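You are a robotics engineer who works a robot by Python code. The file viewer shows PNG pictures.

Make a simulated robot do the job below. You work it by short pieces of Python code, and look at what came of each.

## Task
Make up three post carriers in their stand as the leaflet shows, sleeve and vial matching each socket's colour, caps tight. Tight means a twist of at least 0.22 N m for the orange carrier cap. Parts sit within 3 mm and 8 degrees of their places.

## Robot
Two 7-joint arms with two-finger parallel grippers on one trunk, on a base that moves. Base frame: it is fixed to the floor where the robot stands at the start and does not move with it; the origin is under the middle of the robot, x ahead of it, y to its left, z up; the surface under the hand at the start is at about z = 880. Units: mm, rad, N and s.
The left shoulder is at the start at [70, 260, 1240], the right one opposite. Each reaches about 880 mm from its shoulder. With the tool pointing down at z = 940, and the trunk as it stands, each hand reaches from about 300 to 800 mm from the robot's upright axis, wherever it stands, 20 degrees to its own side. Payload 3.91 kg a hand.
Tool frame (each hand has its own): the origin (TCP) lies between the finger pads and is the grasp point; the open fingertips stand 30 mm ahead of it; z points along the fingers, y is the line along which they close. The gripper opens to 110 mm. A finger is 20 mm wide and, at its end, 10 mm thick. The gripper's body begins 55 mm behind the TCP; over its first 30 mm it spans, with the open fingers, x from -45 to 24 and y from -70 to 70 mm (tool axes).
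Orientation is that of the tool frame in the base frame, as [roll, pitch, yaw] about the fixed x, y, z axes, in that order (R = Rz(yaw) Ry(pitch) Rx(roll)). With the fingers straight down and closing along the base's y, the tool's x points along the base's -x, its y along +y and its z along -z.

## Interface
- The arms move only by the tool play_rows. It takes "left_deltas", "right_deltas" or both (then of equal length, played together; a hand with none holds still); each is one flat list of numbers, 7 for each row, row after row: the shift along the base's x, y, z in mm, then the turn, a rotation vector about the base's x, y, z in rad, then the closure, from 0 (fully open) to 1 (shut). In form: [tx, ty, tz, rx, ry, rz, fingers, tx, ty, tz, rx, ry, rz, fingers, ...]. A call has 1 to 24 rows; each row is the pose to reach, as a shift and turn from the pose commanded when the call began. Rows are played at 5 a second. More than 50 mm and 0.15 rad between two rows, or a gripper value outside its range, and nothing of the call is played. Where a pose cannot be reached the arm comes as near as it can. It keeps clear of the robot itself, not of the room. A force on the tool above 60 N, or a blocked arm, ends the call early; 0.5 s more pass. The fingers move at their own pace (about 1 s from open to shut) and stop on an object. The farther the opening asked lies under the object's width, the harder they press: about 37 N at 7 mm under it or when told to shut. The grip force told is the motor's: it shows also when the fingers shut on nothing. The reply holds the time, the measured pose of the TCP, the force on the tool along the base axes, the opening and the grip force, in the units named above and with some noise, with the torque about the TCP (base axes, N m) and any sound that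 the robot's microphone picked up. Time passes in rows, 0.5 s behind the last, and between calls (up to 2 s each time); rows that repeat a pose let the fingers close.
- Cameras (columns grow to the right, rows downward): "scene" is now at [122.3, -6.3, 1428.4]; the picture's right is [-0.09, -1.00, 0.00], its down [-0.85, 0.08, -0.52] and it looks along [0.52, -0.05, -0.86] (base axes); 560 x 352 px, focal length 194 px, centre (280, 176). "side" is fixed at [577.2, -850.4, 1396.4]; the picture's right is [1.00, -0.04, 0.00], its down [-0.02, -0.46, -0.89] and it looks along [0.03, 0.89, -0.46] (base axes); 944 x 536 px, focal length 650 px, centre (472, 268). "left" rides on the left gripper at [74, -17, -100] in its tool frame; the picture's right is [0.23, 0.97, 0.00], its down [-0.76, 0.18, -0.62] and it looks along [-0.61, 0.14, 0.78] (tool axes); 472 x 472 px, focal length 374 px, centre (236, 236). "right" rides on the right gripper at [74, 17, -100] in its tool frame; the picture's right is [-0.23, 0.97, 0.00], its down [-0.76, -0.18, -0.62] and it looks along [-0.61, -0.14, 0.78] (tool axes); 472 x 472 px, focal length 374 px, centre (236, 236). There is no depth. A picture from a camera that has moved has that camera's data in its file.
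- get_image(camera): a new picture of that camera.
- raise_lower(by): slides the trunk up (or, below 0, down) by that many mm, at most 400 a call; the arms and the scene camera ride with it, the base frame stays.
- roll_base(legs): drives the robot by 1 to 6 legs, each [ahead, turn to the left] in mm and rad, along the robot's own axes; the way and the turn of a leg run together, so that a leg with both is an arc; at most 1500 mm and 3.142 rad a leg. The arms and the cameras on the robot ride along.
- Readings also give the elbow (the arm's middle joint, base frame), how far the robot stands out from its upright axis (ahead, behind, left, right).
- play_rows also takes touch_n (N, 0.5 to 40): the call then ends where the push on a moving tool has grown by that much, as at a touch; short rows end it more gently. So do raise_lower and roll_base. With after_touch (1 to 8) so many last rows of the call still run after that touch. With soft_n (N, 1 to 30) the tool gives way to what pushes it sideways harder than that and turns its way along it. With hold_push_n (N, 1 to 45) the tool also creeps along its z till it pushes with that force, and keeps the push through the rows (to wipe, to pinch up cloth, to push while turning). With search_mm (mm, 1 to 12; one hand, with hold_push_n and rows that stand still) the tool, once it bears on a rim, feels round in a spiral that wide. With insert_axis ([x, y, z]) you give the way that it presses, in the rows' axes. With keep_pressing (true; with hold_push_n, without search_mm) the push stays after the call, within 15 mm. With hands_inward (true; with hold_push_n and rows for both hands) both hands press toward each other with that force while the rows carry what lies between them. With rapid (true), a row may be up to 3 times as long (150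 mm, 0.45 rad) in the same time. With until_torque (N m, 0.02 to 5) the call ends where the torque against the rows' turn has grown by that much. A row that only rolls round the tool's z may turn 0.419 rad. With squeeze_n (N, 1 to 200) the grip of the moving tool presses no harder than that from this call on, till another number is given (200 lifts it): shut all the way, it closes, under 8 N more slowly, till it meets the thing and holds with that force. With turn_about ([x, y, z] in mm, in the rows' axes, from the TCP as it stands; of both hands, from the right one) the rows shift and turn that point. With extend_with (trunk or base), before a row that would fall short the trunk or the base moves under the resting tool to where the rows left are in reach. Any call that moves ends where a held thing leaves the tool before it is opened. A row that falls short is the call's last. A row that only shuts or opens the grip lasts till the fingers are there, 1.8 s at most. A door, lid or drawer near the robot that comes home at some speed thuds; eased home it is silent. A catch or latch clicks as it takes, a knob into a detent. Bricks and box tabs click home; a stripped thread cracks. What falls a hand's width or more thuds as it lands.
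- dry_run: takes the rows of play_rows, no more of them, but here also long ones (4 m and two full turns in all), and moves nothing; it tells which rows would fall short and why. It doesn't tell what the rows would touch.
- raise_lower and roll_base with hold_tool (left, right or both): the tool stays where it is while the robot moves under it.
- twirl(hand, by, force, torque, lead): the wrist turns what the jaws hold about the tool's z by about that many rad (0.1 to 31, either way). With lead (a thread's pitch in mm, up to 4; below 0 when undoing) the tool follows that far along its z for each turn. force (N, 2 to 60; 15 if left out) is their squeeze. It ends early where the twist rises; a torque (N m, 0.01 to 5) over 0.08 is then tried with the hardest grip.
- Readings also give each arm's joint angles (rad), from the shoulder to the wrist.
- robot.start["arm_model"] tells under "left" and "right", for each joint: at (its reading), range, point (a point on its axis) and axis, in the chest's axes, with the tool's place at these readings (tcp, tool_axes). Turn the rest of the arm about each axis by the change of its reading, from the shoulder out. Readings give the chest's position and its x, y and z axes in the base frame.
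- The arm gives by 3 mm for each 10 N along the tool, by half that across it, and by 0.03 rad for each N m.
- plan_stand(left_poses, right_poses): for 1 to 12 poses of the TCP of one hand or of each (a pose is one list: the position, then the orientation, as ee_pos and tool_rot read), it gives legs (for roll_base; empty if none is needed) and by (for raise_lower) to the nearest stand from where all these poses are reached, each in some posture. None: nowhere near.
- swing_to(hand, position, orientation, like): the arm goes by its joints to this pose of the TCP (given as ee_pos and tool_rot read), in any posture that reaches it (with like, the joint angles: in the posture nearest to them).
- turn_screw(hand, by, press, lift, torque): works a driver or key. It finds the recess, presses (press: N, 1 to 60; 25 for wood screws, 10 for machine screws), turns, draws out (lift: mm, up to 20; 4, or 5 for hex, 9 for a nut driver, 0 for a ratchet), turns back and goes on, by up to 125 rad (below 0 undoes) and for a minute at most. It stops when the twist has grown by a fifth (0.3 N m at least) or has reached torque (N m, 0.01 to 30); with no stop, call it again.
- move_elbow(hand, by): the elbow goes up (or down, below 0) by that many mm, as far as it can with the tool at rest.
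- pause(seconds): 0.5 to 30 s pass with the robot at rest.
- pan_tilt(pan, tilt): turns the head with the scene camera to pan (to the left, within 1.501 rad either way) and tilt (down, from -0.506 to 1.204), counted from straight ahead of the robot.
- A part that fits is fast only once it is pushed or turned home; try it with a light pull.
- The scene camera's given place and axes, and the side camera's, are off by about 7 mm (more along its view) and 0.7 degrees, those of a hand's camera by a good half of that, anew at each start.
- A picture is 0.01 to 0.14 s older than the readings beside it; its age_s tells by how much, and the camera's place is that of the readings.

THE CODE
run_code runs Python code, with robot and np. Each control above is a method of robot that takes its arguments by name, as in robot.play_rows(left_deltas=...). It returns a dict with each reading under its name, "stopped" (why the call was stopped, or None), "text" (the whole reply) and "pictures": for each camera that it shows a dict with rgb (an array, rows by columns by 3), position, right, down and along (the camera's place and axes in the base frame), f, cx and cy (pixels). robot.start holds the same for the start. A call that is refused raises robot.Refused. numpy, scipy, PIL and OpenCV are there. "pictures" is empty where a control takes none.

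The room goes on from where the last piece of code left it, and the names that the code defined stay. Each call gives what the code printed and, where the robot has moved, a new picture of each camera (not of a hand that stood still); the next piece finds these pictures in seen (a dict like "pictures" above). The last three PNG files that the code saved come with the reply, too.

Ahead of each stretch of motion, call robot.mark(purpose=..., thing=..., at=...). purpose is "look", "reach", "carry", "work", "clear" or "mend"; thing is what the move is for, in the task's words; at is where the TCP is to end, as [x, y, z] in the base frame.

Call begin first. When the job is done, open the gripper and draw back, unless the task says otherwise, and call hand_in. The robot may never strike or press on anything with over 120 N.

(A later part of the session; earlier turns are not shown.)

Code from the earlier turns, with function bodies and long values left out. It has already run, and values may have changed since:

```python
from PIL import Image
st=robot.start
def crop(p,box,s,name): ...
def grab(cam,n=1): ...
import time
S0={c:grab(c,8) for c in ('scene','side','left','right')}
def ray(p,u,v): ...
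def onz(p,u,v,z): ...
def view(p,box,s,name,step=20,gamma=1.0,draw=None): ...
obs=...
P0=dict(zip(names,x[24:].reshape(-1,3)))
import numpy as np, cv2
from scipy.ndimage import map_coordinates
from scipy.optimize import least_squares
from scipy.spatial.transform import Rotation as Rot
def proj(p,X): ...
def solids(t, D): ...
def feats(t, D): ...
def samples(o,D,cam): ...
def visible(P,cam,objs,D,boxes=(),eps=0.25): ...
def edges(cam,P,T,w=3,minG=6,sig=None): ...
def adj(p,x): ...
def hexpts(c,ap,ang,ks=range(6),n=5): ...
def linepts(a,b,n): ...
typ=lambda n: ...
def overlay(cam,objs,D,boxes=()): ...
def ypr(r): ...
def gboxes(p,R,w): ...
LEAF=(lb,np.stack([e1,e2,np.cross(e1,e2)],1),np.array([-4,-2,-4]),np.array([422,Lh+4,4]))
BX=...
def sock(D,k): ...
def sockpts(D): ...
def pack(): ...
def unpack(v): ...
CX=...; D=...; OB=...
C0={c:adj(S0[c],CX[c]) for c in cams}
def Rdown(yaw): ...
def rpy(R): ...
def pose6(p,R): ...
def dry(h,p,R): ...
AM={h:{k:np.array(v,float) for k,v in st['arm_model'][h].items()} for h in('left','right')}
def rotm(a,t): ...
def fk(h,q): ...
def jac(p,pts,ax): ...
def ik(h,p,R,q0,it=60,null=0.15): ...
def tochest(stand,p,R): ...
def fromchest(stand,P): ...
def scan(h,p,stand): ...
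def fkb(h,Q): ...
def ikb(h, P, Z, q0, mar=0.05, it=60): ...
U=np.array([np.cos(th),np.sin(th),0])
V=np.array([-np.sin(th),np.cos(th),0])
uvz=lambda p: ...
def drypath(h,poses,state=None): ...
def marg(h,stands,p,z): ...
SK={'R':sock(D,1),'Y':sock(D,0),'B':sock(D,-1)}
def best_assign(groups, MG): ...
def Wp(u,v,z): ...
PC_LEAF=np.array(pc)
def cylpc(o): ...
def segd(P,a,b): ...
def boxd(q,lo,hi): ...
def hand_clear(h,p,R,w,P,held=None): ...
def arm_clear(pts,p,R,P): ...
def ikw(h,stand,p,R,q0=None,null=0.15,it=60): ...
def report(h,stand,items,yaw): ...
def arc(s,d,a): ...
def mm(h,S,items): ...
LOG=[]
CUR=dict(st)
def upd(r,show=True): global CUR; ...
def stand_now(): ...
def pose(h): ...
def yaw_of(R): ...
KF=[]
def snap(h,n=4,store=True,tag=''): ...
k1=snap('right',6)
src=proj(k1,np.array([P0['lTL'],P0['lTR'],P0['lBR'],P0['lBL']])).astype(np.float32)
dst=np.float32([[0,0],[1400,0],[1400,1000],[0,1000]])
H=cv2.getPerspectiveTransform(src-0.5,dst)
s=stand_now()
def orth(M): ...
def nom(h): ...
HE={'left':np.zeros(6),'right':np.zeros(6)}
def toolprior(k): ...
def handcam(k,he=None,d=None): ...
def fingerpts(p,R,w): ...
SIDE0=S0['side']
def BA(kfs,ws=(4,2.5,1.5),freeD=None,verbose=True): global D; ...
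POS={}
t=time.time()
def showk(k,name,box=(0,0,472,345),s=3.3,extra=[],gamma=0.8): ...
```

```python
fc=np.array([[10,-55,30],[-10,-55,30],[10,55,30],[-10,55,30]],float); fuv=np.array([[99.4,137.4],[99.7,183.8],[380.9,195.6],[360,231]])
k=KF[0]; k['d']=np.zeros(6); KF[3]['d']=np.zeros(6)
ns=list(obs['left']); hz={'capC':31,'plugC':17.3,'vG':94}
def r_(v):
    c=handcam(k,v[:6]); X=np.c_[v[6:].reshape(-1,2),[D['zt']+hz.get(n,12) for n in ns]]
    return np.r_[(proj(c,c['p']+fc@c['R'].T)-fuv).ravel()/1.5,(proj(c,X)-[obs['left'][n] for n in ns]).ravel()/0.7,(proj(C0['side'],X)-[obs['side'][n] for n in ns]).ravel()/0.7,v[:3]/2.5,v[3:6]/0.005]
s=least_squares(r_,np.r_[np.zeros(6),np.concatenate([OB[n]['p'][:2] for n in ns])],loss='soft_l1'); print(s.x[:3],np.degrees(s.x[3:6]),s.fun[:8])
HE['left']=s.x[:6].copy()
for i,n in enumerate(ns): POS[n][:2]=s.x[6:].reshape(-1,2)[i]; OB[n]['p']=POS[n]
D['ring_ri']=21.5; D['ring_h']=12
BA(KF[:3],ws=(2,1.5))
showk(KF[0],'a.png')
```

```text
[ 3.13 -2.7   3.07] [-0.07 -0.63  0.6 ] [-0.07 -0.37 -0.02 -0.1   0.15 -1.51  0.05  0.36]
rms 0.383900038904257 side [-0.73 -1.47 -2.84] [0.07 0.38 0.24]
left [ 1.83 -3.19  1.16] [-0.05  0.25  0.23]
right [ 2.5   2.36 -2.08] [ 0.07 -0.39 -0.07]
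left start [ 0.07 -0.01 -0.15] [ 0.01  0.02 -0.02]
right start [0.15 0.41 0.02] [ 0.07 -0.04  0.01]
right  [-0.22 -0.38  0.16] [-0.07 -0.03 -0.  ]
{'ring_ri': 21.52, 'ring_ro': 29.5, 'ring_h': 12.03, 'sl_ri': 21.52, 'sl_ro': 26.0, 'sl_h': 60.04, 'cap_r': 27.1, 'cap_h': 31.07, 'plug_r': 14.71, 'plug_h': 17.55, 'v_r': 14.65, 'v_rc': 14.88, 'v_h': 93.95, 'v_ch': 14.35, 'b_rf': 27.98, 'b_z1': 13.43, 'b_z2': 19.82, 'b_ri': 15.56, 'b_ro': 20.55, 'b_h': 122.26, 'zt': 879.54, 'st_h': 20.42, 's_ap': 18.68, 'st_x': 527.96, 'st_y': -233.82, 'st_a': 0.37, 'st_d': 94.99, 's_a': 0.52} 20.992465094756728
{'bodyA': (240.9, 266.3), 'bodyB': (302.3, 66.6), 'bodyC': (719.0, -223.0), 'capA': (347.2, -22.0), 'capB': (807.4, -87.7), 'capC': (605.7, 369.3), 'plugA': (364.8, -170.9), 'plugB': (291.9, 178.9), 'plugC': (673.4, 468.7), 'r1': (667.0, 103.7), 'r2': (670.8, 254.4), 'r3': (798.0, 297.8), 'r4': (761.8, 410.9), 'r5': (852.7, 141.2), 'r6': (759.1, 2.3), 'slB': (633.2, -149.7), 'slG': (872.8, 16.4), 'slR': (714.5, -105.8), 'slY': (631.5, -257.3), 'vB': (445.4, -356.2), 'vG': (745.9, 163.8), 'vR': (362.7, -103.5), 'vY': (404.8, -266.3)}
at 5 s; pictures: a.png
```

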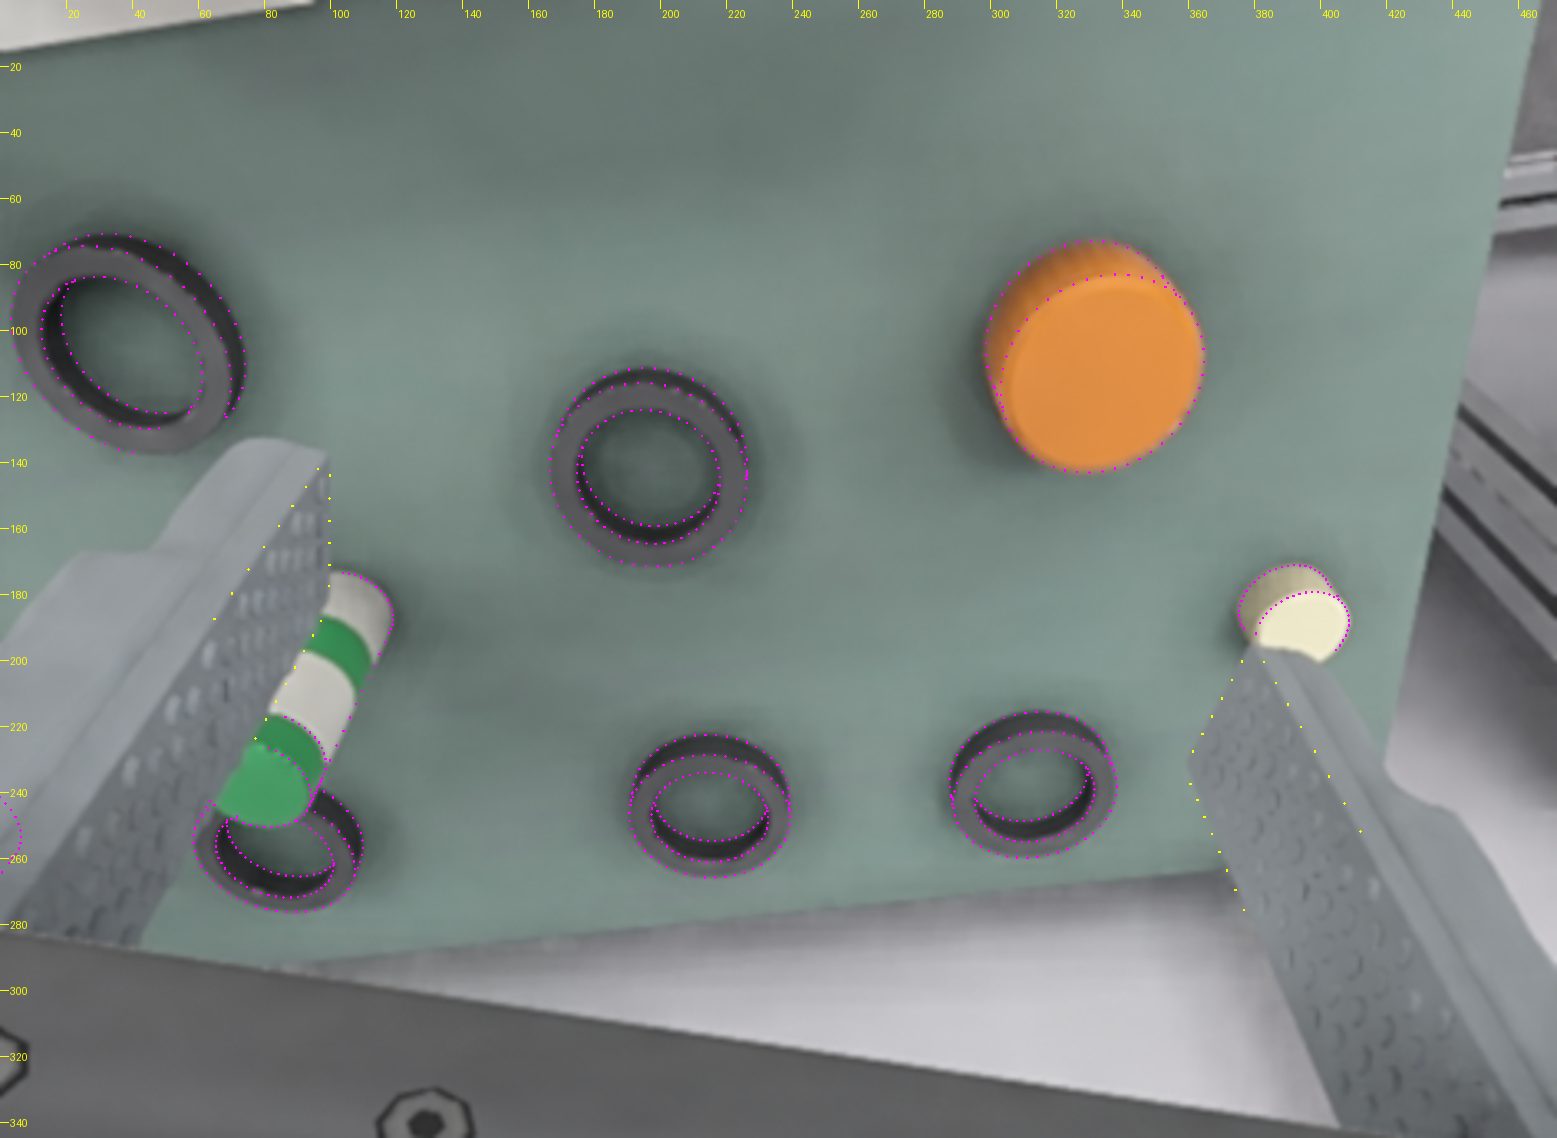

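```python
from scipy.ndimage import gaussian_filter1d
def curve(pts,cuts):
    pts=[np.array(p,float) for p in pts]; out=[pts[0]]; tt=[0.]
    for i in range(1,len(pts)-1):
        a,b,c=pts[i-1:i+2]; la=np.linalg.norm(b-a); lc=np.linalg.norm(c-b); ct=cuts[i-1] if np.ndim(cuts) else cuts
        ca,cc=(ct if np.ndim(ct) else (ct,ct))
        ca=min(ca,np.linalg.norm(b-out[-1])*(1 if i==1 else 1)); cc=min(cc,lc*(1 if i==len(pts)-2 else 0.5))
        A=b+(a-b)/la*ca; C=b+(c-b)/lc*cc
        for s in np.linspace(0,1,25): out.append((1-s)**2*A+2*s*(1-s)*b+s*s*C)
    out.append(pts[-1]); out=np.array(out)
    s=np.r_[0,np.cumsum(np.linalg.norm(np.diff(out,axis=0),axis=1)+1e-6)]
    S=np.linspace(0,s[-1],401); return np.stack([np.interp(S,s,out[:,k]) for k in range(3)],1),S
sm=lambda x:(lambda y:y*y*(3-2*y))(np.clip(x,0,1))
def plan(h,vias,yaw,w,cuts=60,turn=(0.05,0.95),wwin=(0.1,0.7),vmax=44,acc=15,Rend=None,start=None,w0=None,endv=1.0):
    p0,R0=start or est(h); P,S=curve([p0]+list(vias),cuts); L=S[-1]; f=S/L
    y0=YAW[h]+((yaw_of(R0)-YAW[h]+180)%360-180); dy=np.radians(yaw-y0)
    Re=Rdown(np.radians(yaw)) if Rend is None else Rend
    tilt=Rot.from_matrix(Re@(rotm([0,0,1],dy)@R0).T).as_rotvec()
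    g=np.clip((f-turn[0])/(turn[1]-turn[0]),0,1); g=gaussian_filter1d(g,8,mode='nearest'); g=(g-g[0])/(g[-1]-g[0])
    ds=S[1]; T=np.gradient(P,ds,axis=0); kap=np.linalg.norm(np.gradient(T,ds,axis=0),axis=1)
    v=np.minimum(vmax,np.sqrt(acc*1.3/(kap+1e-6))); v=np.minimum(v,0.141/(np.abs(np.gradient(g,ds))*max(abs(dy),np.linalg.norm(tilt))+1e-9)); v[0]=v[-1]=0
    for i in range(1,len(v)): v[i]=min(v[i],np.sqrt(v[i-1]**2+2*acc*ds))
    for i in range(len(v)-2,-1,-1): v[i]=min(v[i],np.sqrt(v[i+1]**2+2*acc*endv*ds))
    t=np.r_[0,np.cumsum(2*ds/(v[1:]+v[:-1]))]; n=int(np.ceil(t[-1]))
    w0=WCMD[h] if w0 is None else w0
    def at(i):
        i=np.clip(i,0,400); gi=np.interp(i,np.arange(401),g); p=np.array([np.interp(i,np.arange(401),P[:,k]) for k in range(3)])
        return p,Rot.from_rotvec(tilt*gi).as_matrix()@rotm([0,0,1],dy*gi)@R0,w0+(w-w0)*float(sm((i/400-wwin[0])/(wwin[1]-wwin[0])))
    rows=[at(np.interp(t[-1]*(k+1)/n,t,np.arange(401))) for k in range(n)]
    return dict(h=h,p0=p0,R0=R0,rows=rows,dense=[at(i) for i in np.linspace(0,400,max(10,int(L/10)))],yaw=yaw,L=L)
def flat(pl,rows=None):
    o=[]
    for p,R,w in rows or pl['rows']: o+=list(p-pl['p0'])+list(Rot.from_matrix(R@pl['R0'].T).as_rotvec())+[min(1,max(0,1-w/110))]
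    return [float(v) for v in o]
def standpc():
    return np.array([SK['Y']+U*a+V*b for a in np.linspace(-58,42,11) for b in np.linspace(-168,168,35)])
def check(pl,skip=(),held=None,dry=True,wact=None):
    h=pl['h']; clouds={n:cylpc(o) for n,o in OB.items() if n not in skip}; clouds['leaf']=PC_LEAF
    if 'stand' not in skip: clouds['stand']=standpc()
    clouds['wall']=np.array([Wp(925,v,z) for v in range(-700,400,25) for z in range(880,1400,25)])
    oh='left' if h=='right' else 'right'; po,Ro=pose(oh)
    clouds['other']=po+np.array([[x,y,z] for x in(-47,0,50,115) for y in(-75,0,75) for z in(30,-30,-80,-130,-190) if x<60 or(y==0 and z==-130)])@Ro.T
    best={}; q=np.array(CUR[h+'_joint angles']); s=stand_now(); mj=9; q7=[]
    for i,(p,R,w) in enumerate(pl['dense']):
        q,e,m,pts=ikw(h,s,p,R,q,null=0.05,it=12); mj=min(mj,m); q7.append(q[6])
        for n,P in clouds.items():
            if n not in('leaf','wall','other') and np.linalg.norm(P[0,:2]-p[:2])>300 and n!='stand': continue
            c=hand_clear(h,p,R,wact or w,P,held)
            if n in('leaf','wall','other'): c.update(arm_clear(pts,p,R,P))
            for k,v in c.items():
                if v<best.get(n,(1e9,))[0]: best[n]=(v,k,i)
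    print('rows',len(pl['rows']),'L %.0f'%pl['L'],'jmargin %.2f'%mj,'q7 %.2f..%.2f'%(min(q7),max(q7)),'n',len(pl['dense']),'| clear',{n:(round(v),k,i) for n,(v,k,i) in sorted(best.items(),key=lambda a:a[1][0]) if v<45})
    if dry:
        rows=pl['rows']; rows=rows if len(rows)<=24 else [rows[int(i)] for i in np.linspace(0,len(rows)-1,24)]
        txt=robot.dry_run(**{h+'_deltas':flat(pl,rows)})['text']; print(txt)
        if 'every row' not in txt: return -1
    return min(v for v,k,i in best.values())
EST={}; YAW={h:yaw_of(pose(h)[1]) for h in AM}; WCMD={'left':110.,'right':110.}
def est(h): return EST[h] if h in EST else pose(h)
def brief(r,h):
    p,R=pose(h); print('t',r['clock'],'stopped:',r['stopped'],'| p',p,'yaw %.1f'%yaw_of(R),'tilt',np.degrees(R[:2,2]).round(2),'w',r[h+'_width'],'grip',r[h+'_gripper_force'],'F',r[h+'_contact_force'],'T',r[h+'_wrist_torque'],'q',np.round(r[h+'_joint angles'],2),'chest z',r['chest position'][2])
    ex={k:v for k,v in r.items() if k not in st and k not in('pictures',)}
    if ex: print(ex)
def play(pl,rows=None,**kw):
    h=pl['h']; rows=rows or pl['rows']; assert len(rows)<=24,len(rows)
    r=robot.play_rows(**{h+'_deltas':flat(pl,rows)},**kw); upd(r,False); EST.pop(h,None)
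    YAW[h]=pl['yaw']+((yaw_of(pose(h)[1])-pl['yaw']+180)%360-180); WCMD[h]=rows[-1][2]
    brief(r,h); print('   aim err',pose(h)[0]-rows[-1][0])
    return r
b=OB['bodyB']['p']; g=np.r_[b[:2],990]
pl=plan('right',[g+[0,0,110],g+[0,0,14]],-99,68,cuts=(60,),turn=(0,0.85))
check(pl)
```

```text
rows 19 L 310 jmargin 0.10 q7 -2.76..-0.45 n 30 | clear {'bodyB': (14, 'fing', 27)}
every row is in reach
at 5 s; pictures: scene, side
```

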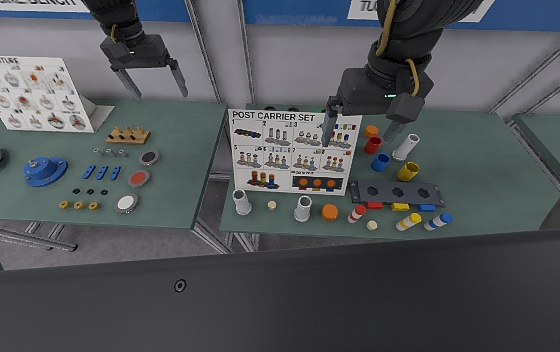

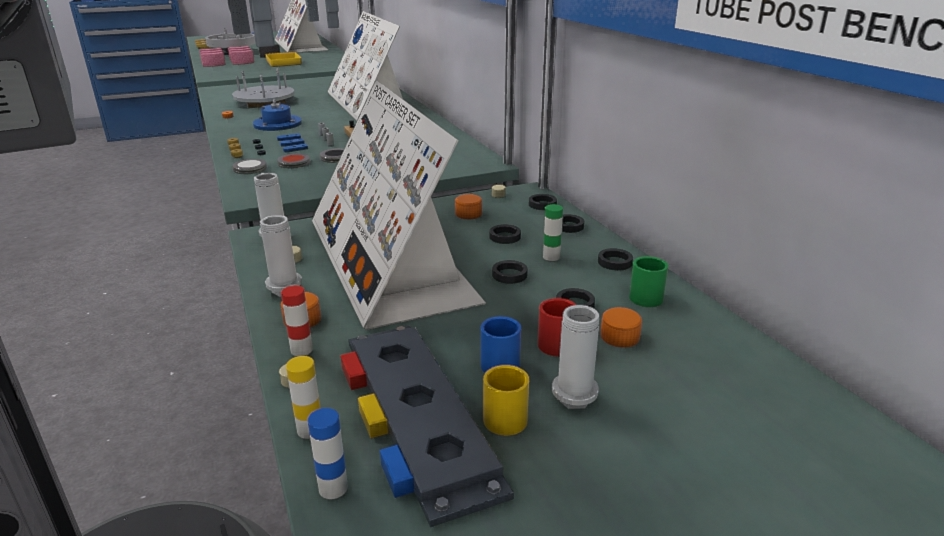

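```python
g=np.r_[b[:2],996]
pl=plan('right',[g+[0,0,110],g+[0,0,16]],-99,68,cuts=(60,),turn=(0,0.85))
robot.mark(purpose='reach',thing='carrier body',at=g.tolist())
r=play(pl)
k=snap('right',4,tag='hover bodyB'); showk(k,'a.png')
```

```text
t 8.8 stopped: None | p [ 301.4   66.3 1010.7] yaw -99.1 tilt [ 0.02 -0.12] w 68.1 grip 0.0 F [0.5, -0.1, 0.5] T [-0.03, 0.01, -0.01] q [ 1.68  0.13 -2.07  2.22 -1.12 -0.2  -0.48] chest z 1358.0
{"right joints allow a turn about the tool's z of": [3.491, -2.443]}
   aim err [-0.9  -0.27 -1.3 ]
right cam in tool [  74.17   16.71 -101.44] [-606.85 -140.62  782.33] [-226.74  974.01   -0.87]
at 9 s; pictures: scene, right, side, a.png
```

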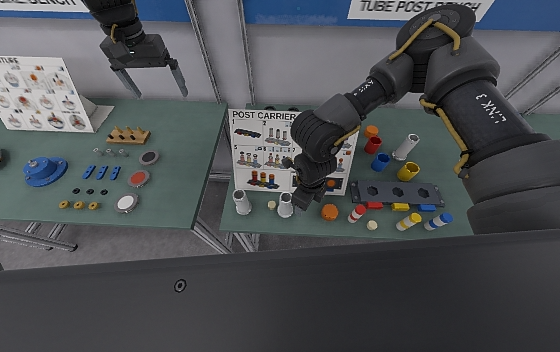

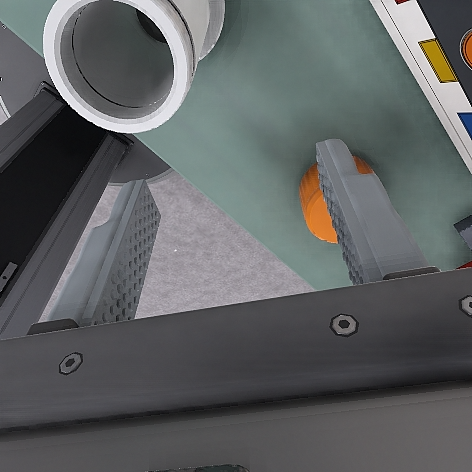

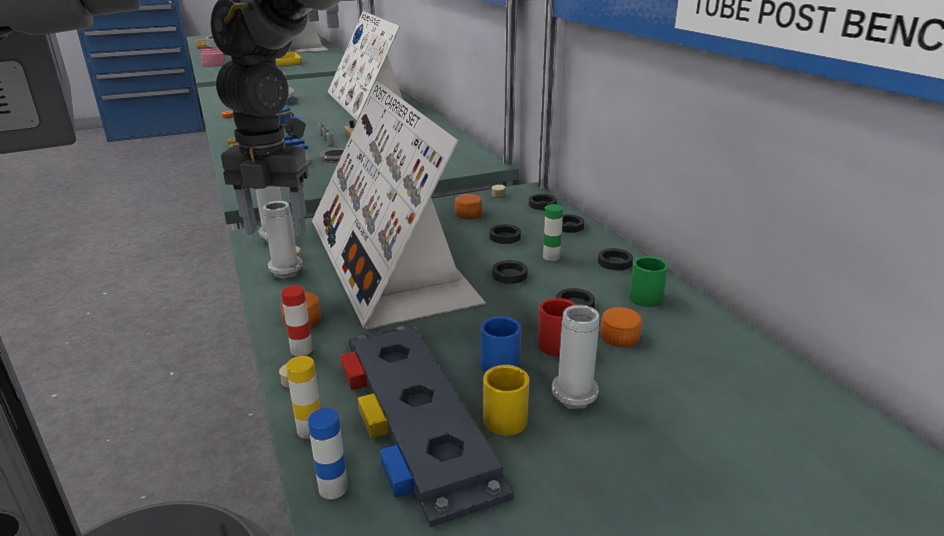

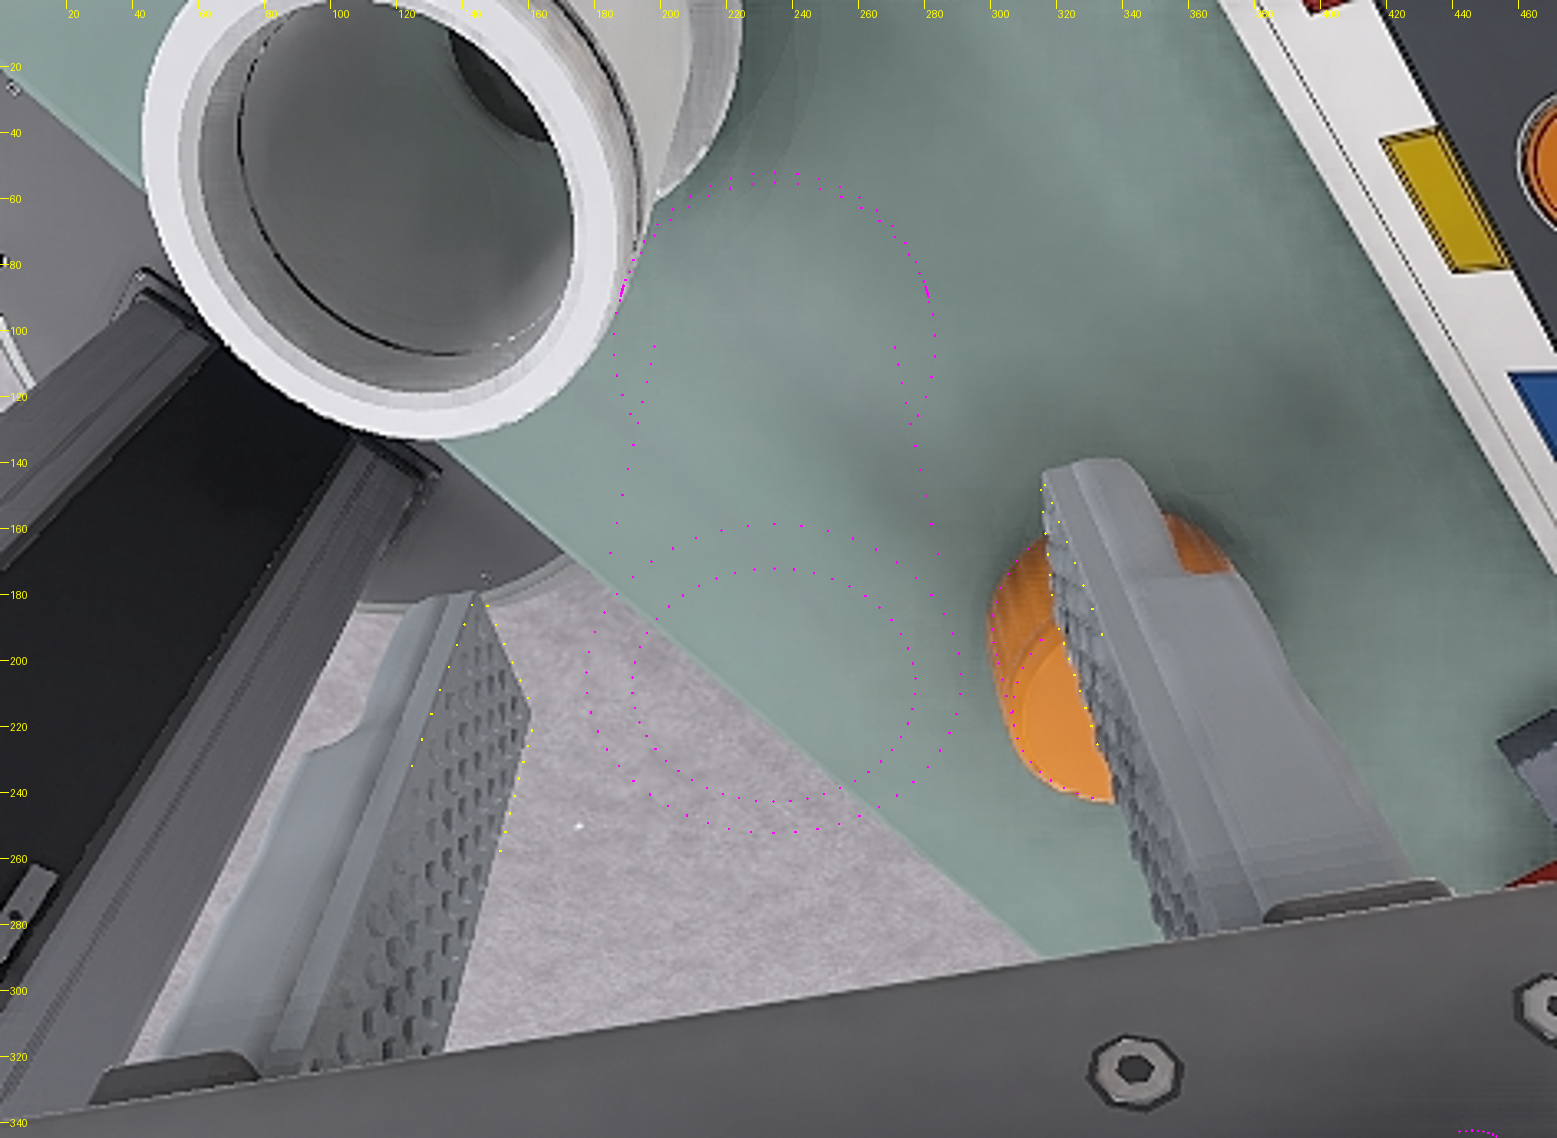

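```python
print(r['text'])
c=handcam(k); q=onz(c,118,55,D['zt']+D['b_h']); print(q,q-OB['bodyB']['p'])
sd=grab('side',6); sd=adj(sd,CX['side']); print(onz(sd,276,205,D['zt']+D['b_h']))
dif=np.abs(sd['rgbf']-S0['side']['rgbf']).mean(2)
Image.fromarray(np.clip(dif*5,0,255).astype(np.uint8)).save('a.png')
view(sd,(230,180,330,300),11,'b.png',gamma=0.8,step=10)
```

```text
clock: 8.8
left_ee_pos: [328.5, 502.9, 1260.4]
left_tool_rot: [-3.141, 0.0, -2.656]
left_contact_force: [1.0, 0.9, 1.0]
left_wrist_torque: [-0.01, 0.02, 0.0]
left_width: 110.3
left_gripper_force: 0.1
left_joint angles: [2.107, 0.471, -2.007, 1.44, -1.464, 0.49, 2.459]
left_elbow: [88.8, 521.5, 1523.9]
right_ee_pos: [301.4, 66.3, 1010.7]
right_tool_rot: [3.141, 0.002, 1.412]
right_contact_force: [0.5, -0.1, 0.5]
right_wrist_torque: [-0.03, 0.01, -0.01]
right_width: 68.1
right_gripper_force: 0.0
right_joint angles: [1.676, 0.133, -2.066, 2.218, -1.121, -0.197, -0.48]
right_elbow: [469.8, -51.9, 1385.4]
right joints allow a turn about the tool's z of: [3.491, -2.443]
trunk travel left (down, up): [-870.0, 70.0]
robot x, y, heading: [-61.3, -16.3, 0.491]
stands out: [635.0, 284.0, 489.0, 364.0]
chest position: [-57.8, -13.1, 1358.0]
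chest axes: [[0.8835, 0.4685, 0.0001], [-0.4685, 0.8835, -0.0003], [-0.0002, 0.0002, 1.0]]
head pan, tilt: [-0.087, 1.026]
[ 292.35  126.93 1001.8 ] [ -9.95  60.36 122.26]
[ 290.79  129.53 1001.8 ]
at 9 s; pictures: a.png, b.png
```

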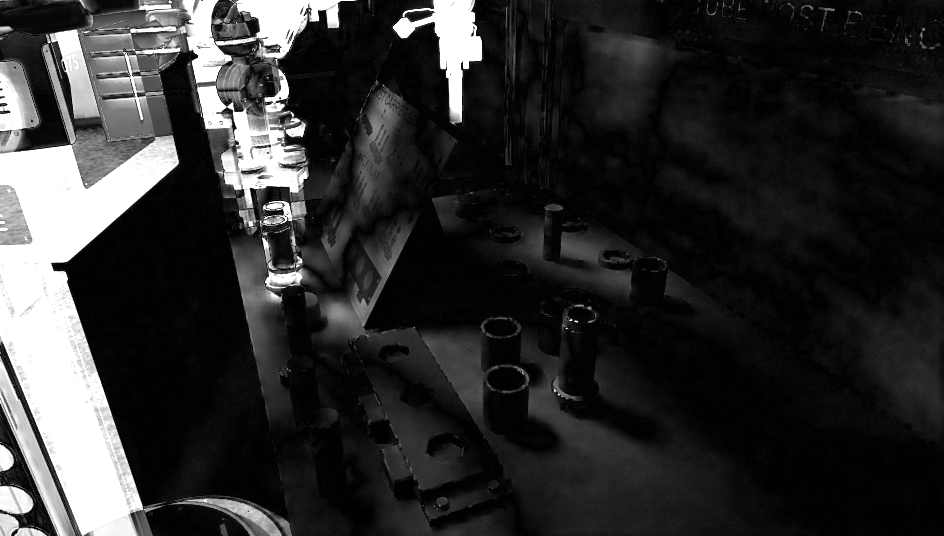

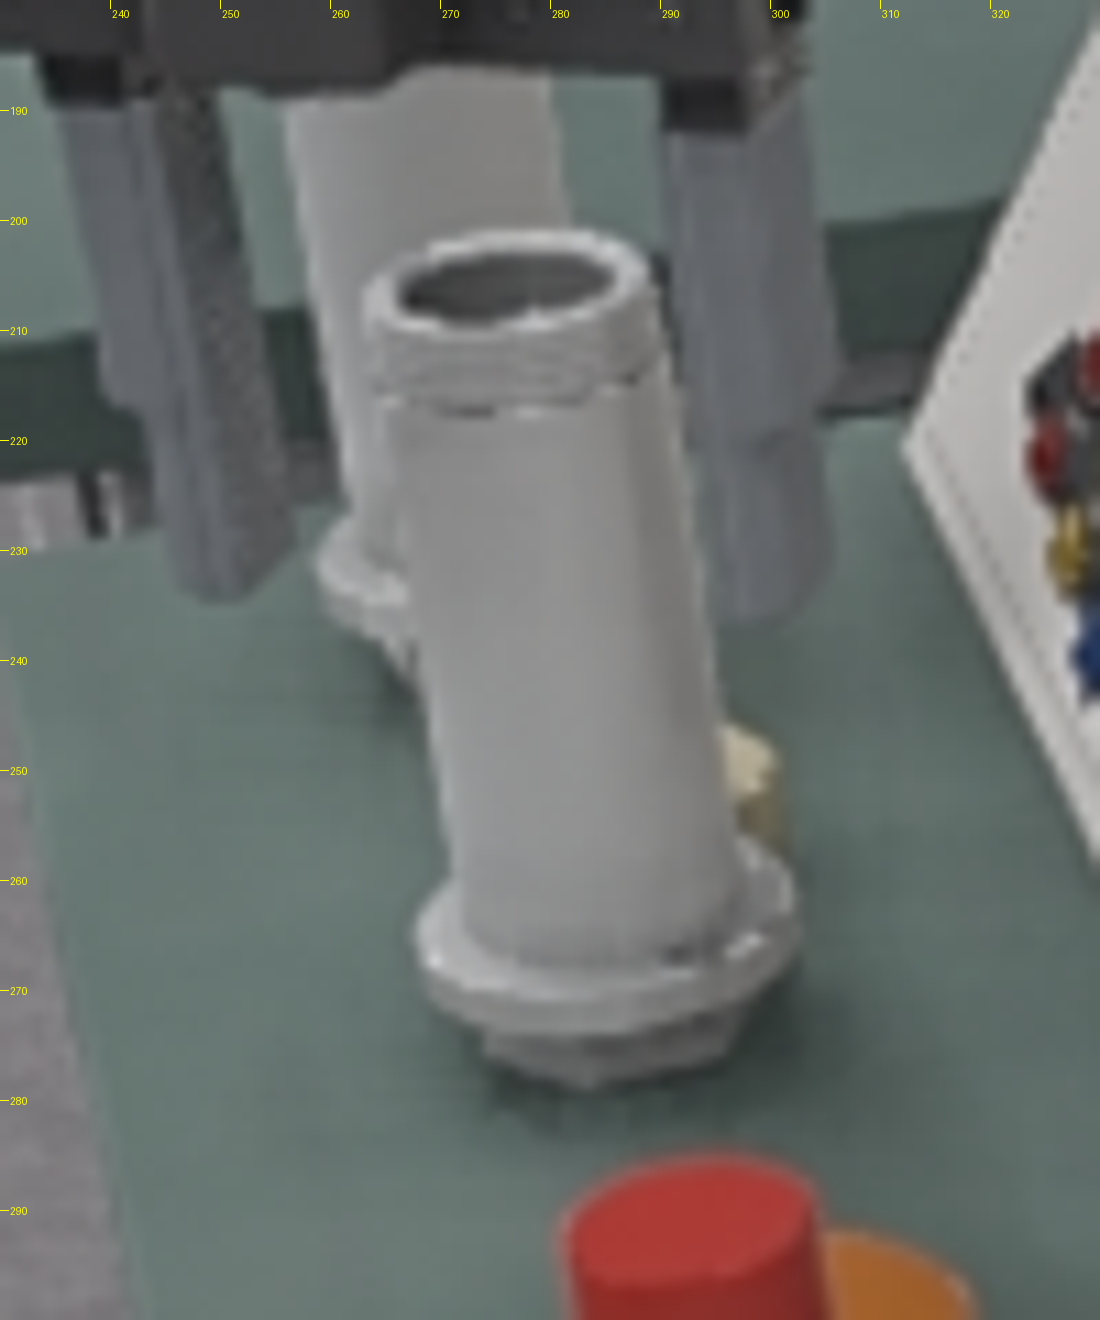

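```python
OB['bodyB2']=dict(t='body',p=np.array([292.3,127.,D['zt']])); OB.pop('bodyB'); POS['bodyB2']=OB['bodyB2']['p'].copy()
k['objs']={n:dict(v,p=v['p'].copy()) for n,v in OB.items()}
def fitobj(cam,o,others=(),boxes=(),ws=(6,3,1.5),free=(0,1),tilt=False,Dd=None,mask=None,sig=3,extraD=(),ret=False):
    Dd=dict(Dd or D); o=dict(o,p=np.array(o['p'],float)); R0=o.get('R',np.eye(3)); free=list(free); nf=len(free); B=o.get('B',np.eye(3))
    def mk(v):
        oo=dict(o,p=o['p']+B[:,free]@v[:nf]); j=nf
        if tilt: oo['R']=R0@Rot.from_rotvec([v[j],v[j+1],0]).as_matrix(); j+=2
        d=dict(Dd); d.update({kk:Dd[kk]+v[j+i] for i,kk in enumerate(extraD)}); return oo,d
    v=np.zeros(nf+2*tilt+len(extraD)); sg=np.r_[np.broadcast_to(sig,nf),[0.03]*(2*tilt),[2]*len(extraD)]
    for w in ws:
        oo,d=mk(v); P,T=samples(oo,d,cam); q,nn,ok,wt=edges(cam,P,T,w); ok&=visible(P,cam,[oo]+list(others),d,boxes)
        if mask is not None: ok&=mask(q)
        def res(v):
            oo,d=mk(v); r=((proj(cam,samples(oo,d,cam)[0][ok])-q[ok])*nn[ok]).sum(1)*wt[ok]/0.7
            return np.r_[r,v/sg]
        s=least_squares(res,v,loss='soft_l1',f_scale=0.7); v=s.x
    oo,d=mk(v); oo['n']=int(ok.sum()); oo['rms']=float(np.median(np.abs(s.fun[:ok.sum()]))*0.7) if ok.sum() else 9
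    if extraD: oo['D']={kk:round(float(d[kk]),2) for kk in extraD}
    return oo
def hmask(h): return (lambda q:q[:,1]<285+q[:,0]*0.13-3) if h=='left' else (lambda q:q[:,1]<335-q[:,0]*0.145-3)
c=handcam(k)
o=fitobj(c,OB['bodyB2'],boxes=gboxes(c['p'],c['R'],k['w']),mask=hmask('right'),ws=(8,4,2)); print(o)
o2=fitobj(sd,OB['bodyB2']); print(o2)
OB['bodyB2']['p']=o['p']; POS['bodyB2']=o['p'].copy(); k['objs']['bodyB2']['p']=o['p'].copy()
D['b_ap']=17.6
def hexscore(cam,o,others=(),angs=np.arange(0,60,0.5),aps=(17.2,17.6,18.0)):
    im=cam['rgbf'].mean(2); out=np.zeros((len(aps),len(angs))); R=o.get('R',np.eye(3))
    for i,ap in enumerate(aps):
        for j,a in enumerate(angs):
            P,T=hexpts(np.zeros(3),ap,np.radians(a+30),n=12); Nn=np.c_[T[:,1],-T[:,0],0*T[:,0]]; P=P+T*((P*T).sum(1)*0.35)[:,None]
            P=P+o['p']; fr=((cam['position']-P)*Nn).sum(1)>0
            ok=fr&visible(P,cam,[o]+list(others),D,eps=-1.2)
            if ok.sum()==0: continue
            uv=proj(cam,P[ok]); t=proj(cam,P[ok]+0.1*T[ok])-uv; ln=np.linalg.norm(t,axis=1); t/=ln[:,None]; n=np.c_[-t[:,1],t[:,0]]; n*=np.sign(((proj(cam,P[ok]+Nn[ok])-uv)*n).sum(1))[:,None]
            f=lambda x:map_coordinates(im,[x[:,1]-.5,x[:,0]-.5],order=3,prefilter=False)
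            out[i,j]=((f(uv-0.6*n)-f(uv+0.6*n))*ln).sum()/ln.sum()
    return angs,out
for nm,cam,ob in(('C',C0['side'],OB['bodyC']),('B2',sd,o2)):
    a,s=hexscore(cam,ob); print(nm,[(a[x.argmax()],x.max().round(1)) for x in s]); print(s[1,::6])
def hexdraw(o,a,ap=17.6,z=0):
    P,T=hexpts(np.array([0,0,z*1.]),ap,np.radians(a+30),n=15); return (P+T*((P*T).sum(1)*0.42)[:,None]+o['p'],(255,0,0))
view(sd,(262,250,307,285),26,'a.png',gamma=0.7,step=5,draw=[hexdraw(o2,a[s.max(0).argmax()])]+overlay(sd,[o2],D))
showk(k,'b.png',box=(20,0,260,150),s=6)
```

```text
{'t': 'body', 'p': array([290.99, 124.75, 879.54]), 'n': 113, 'rms': 0.4527119702400124}
{'t': 'body', 'p': array([291.9 , 125.71, 879.54]), 'n': 196, 'rms': 0.244104124821012}
C [(np.float64(2.0), np.float64(20.9)), (np.float64(59.5), np.float64(21.2)), (np.float64(1.0), np.float64(20.0))]
[21.11 21.07 20.12 17.63 16.06 14.57 13.63 12.39 12.19 12.59 11.84 11.56 11.9  12.28 12.74 13.89 14.92 16.6  18.19 20.  ]
B2 [(np.float64(25.5), np.float64(18.0)), (np.float64(26.5), np.float64(18.1)), (np.float64(27.0), np.float64(17.5))]
[13.   13.2  13.64 14.14 14.82 15.64 16.48 17.24 17.82 17.99 17.7  17.09 16.26 15.45 14.7  14.02 13.06 12.92 13.02 12.96]
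at 9 s; pictures: a.png, b.png
```

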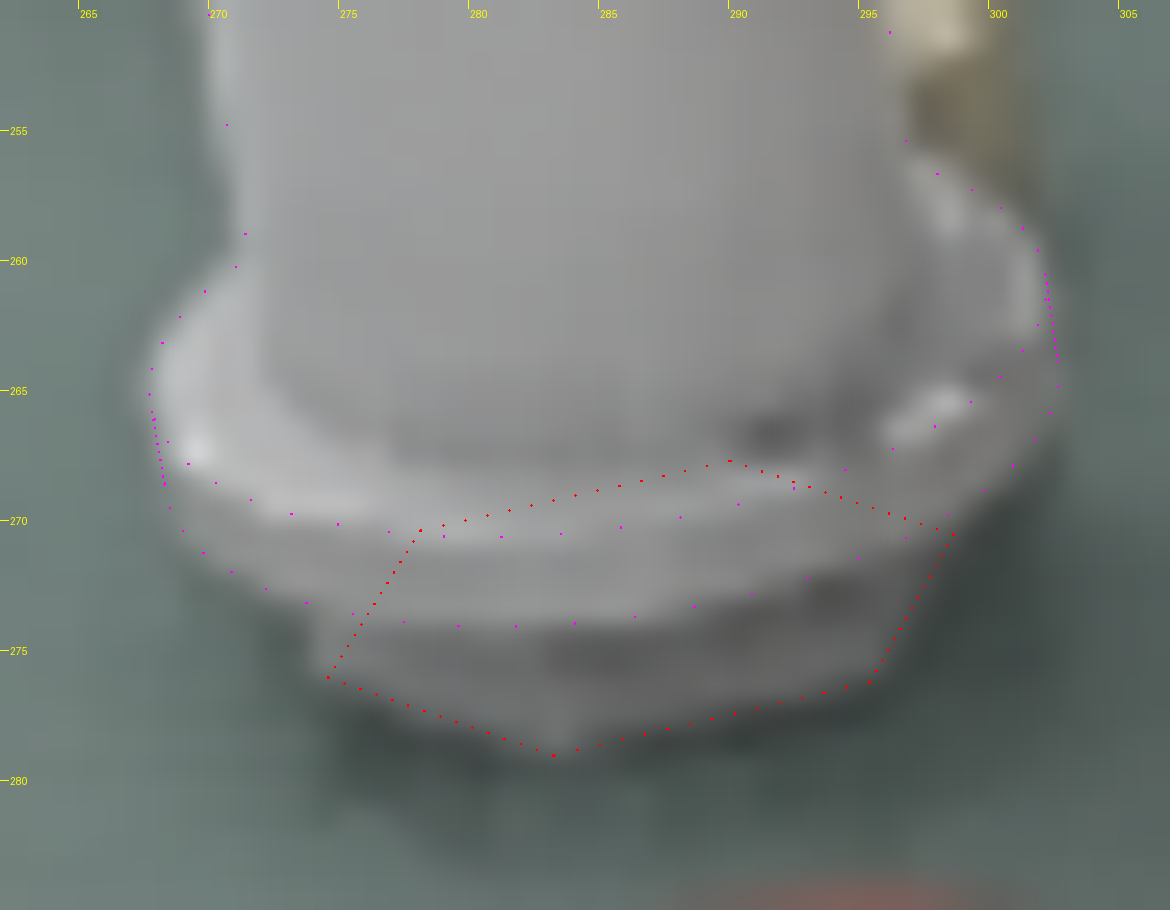

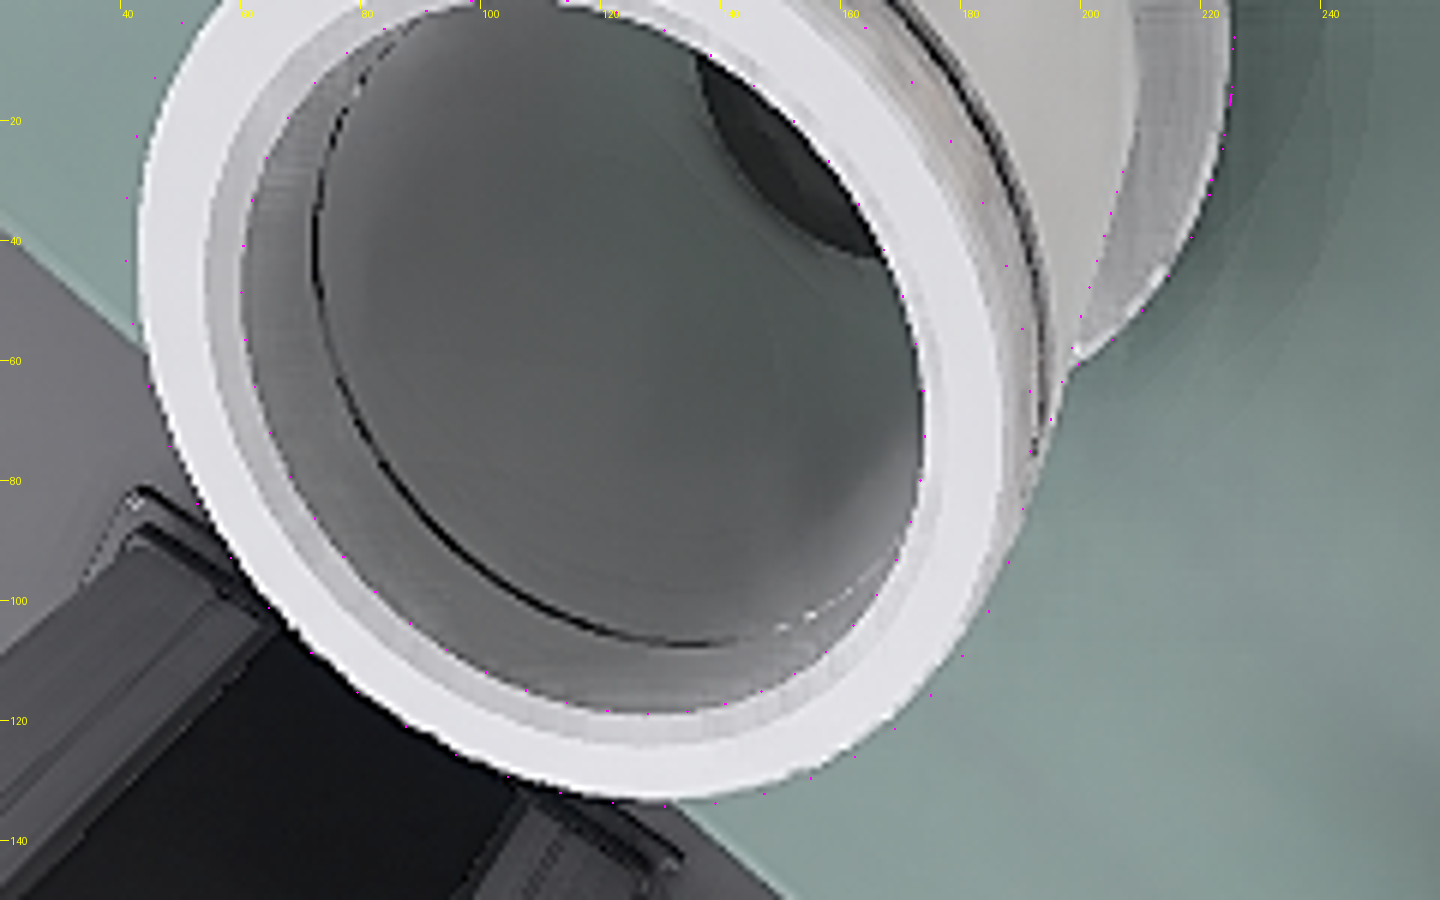

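```python
_f0=feats
def feats(t,D):
    C,L=_f0(t,D)
    if t=='body': C[-2]=(D['b_rt'],D['b_h']); C[-1]=(D['b_ri'],D['b_h']-1.0)
    return C,L
_s0=solids
def solids(t,D):
    S=_s0(t,D)
    if t=='body': S=[S[0],(D['b_ri']+0.3,D['b_ro']-0.7,D['b_z2'],D['b_h']-0.8)]
    return S
def feats(t,D):
    if t=='body': return [(D['b_rf'],D['b_z2']),(D['b_rf'],D['b_z1']),(D['b_rt'],D['b_h']),(D['b_ri'],D['b_h']-1.0)],[(D['b_rf'],D['b_z1'],D['b_z2']),(D['b_ro'],D['b_z2']+3,D['b_h']-14)]
    return _f0(t,D)
D['b_rt']=19.8
o=fitobj(c,OB['bodyB2'],boxes=gboxes(c['p'],c['R'],k['w']),mask=hmask('right'),ws=(4,2,1.5),extraD=('b_rt','b_ri','b_h','b_ro','b_rf')); print(o)
g=np.r_[(o['p'][:2]+o2['p'][:2])/2,996]
EST['right']=(c['p'],c['R'])
p0=c['p']
pl=plan('right',[p0+(g-p0)*[0.75,0.45,0.45],g],-99,68,cuts=(25,),acc=12)
if check(pl)>5:
    robot.mark(purpose='reach',thing='carrier body',at=g.tolist())
    r=play(pl)
    k=snap('right',3,tag='at bodyB'); showk(k,'a.png'); c=handcam(k)
    o=fitobj(c,OB['bodyB2'],boxes=gboxes(c['p'],c['R'],k['w']),mask=hmask('right'),ws=(8,4,2)); print(o,c['R'].T@(o['p']-c['p']))
```

```text
{'t': 'body', 'p': array([290.63, 124.58, 879.54]), 'n': 113, 'rms': 0.09933705392714731, 'D': {'b_rt': 19.76, 'b_ri': 15.65, 'b_h': 122.52, 'b_ro': 20.87, 'b_rf': 27.77}}
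rows 5 L 62 jmargin 0.30 q7 -0.52..-0.48 n 10 | clear {'bodyB2': (11, 'fing', 6)}
every row is in reach
t 10.2 stopped: None | p [291.1 123.5 998.2] yaw -99.2 tilt [-0.14  0.08] w 68.1 grip 0.1 F [0.0, 0.6, 0.1] T [-0.01, -0.01, 0.02] q [ 1.65  0.01 -2.05  2.04 -1.1  -0.14 -0.52] chest z 1355.3
{"right joints allow a turn about the tool's z of": [3.491, -2.443]}
   aim err [-0.16 -1.64  2.2 ]
right cam in tool [  72.72   17.92 -100.17] [-606.17 -142.38  782.47] [-226.5   974.06    1.75]
{'t': 'body', 'p': array([290.41, 123.21, 879.54]), 'n': 185, 'rms': 0.48357899811836963} [ -0.03  -0.88 118.62]
at 10 s; pictures: scene, right, side, a.png
```

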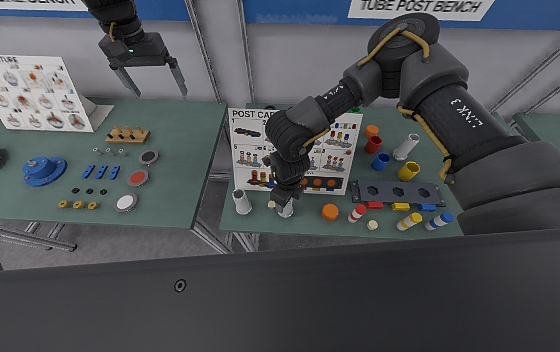

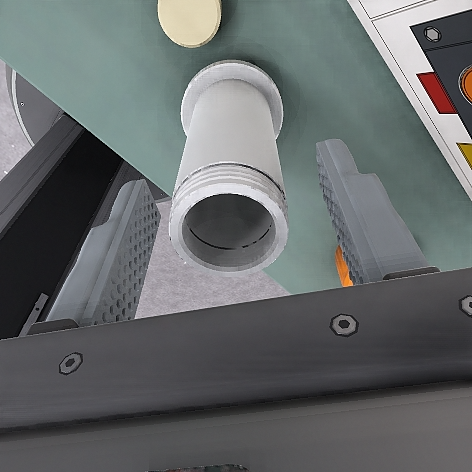

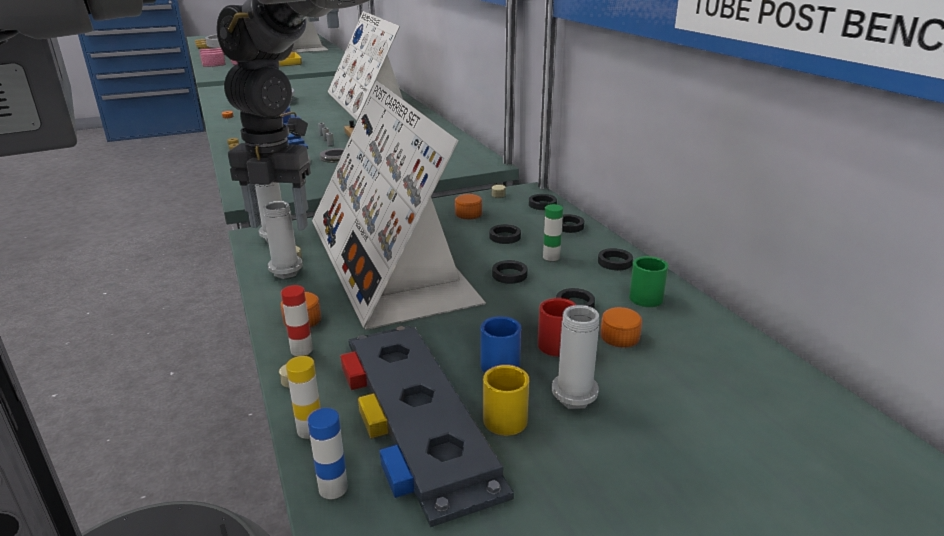

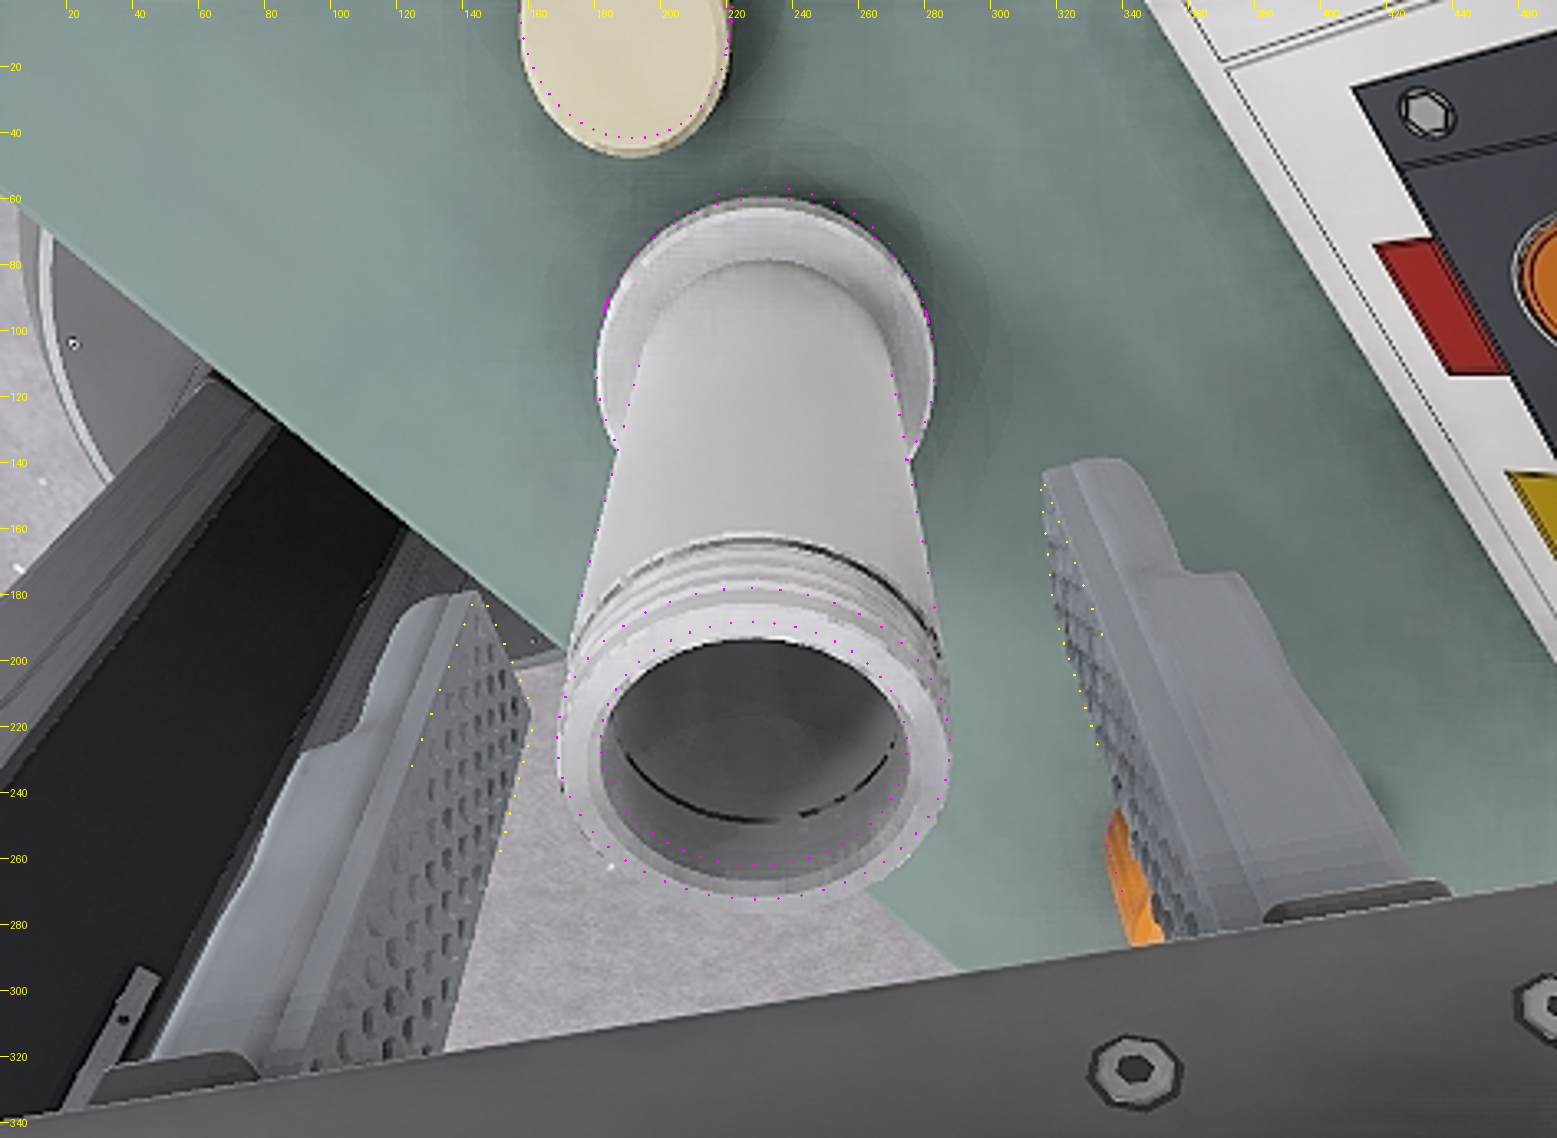

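```python
r=robot.get_image(camera='right'); p=r['pictures']['right']; print(p['position'],k['position'],p['age_s'],np.abs(p['rgb']-k['rgbf']).mean(), r['text'])
k2=grab('right',3); print(k2['position'])
c2=dict(handcam(k),rgb=k2['rgb'],rgbf=k2['rgbf'])
for cc in(handcam(k),c2):
    o=fitobj(cc,OB['bodyB2'],boxes=gboxes(c['p'],c['R'],k['w']),mask=hmask('right'),ws=(8,4,2),free=(0,1,2)); print(o,c['R'].T@(o['p']-c['p']))
```

```text
[ 320.6  192.3 1098.4] [ 320.6  192.3 1098.4] 0.064 6.5136305419898495 taken
[ 320.6  192.3 1098.4]
{'t': 'body', 'p': array([290.73, 123.9 , 881.07]), 'n': 186, 'rms': 0.26015898961305817} [  0.71  -0.68 117.09]
{'t': 'body', 'p': array([290.72, 123.89, 881.05]), 'n': 187, 'rms': 0.25782448365661537} [  0.7   -0.69 117.11]
at 10 s; pictures: none, as the robot has not moved
```

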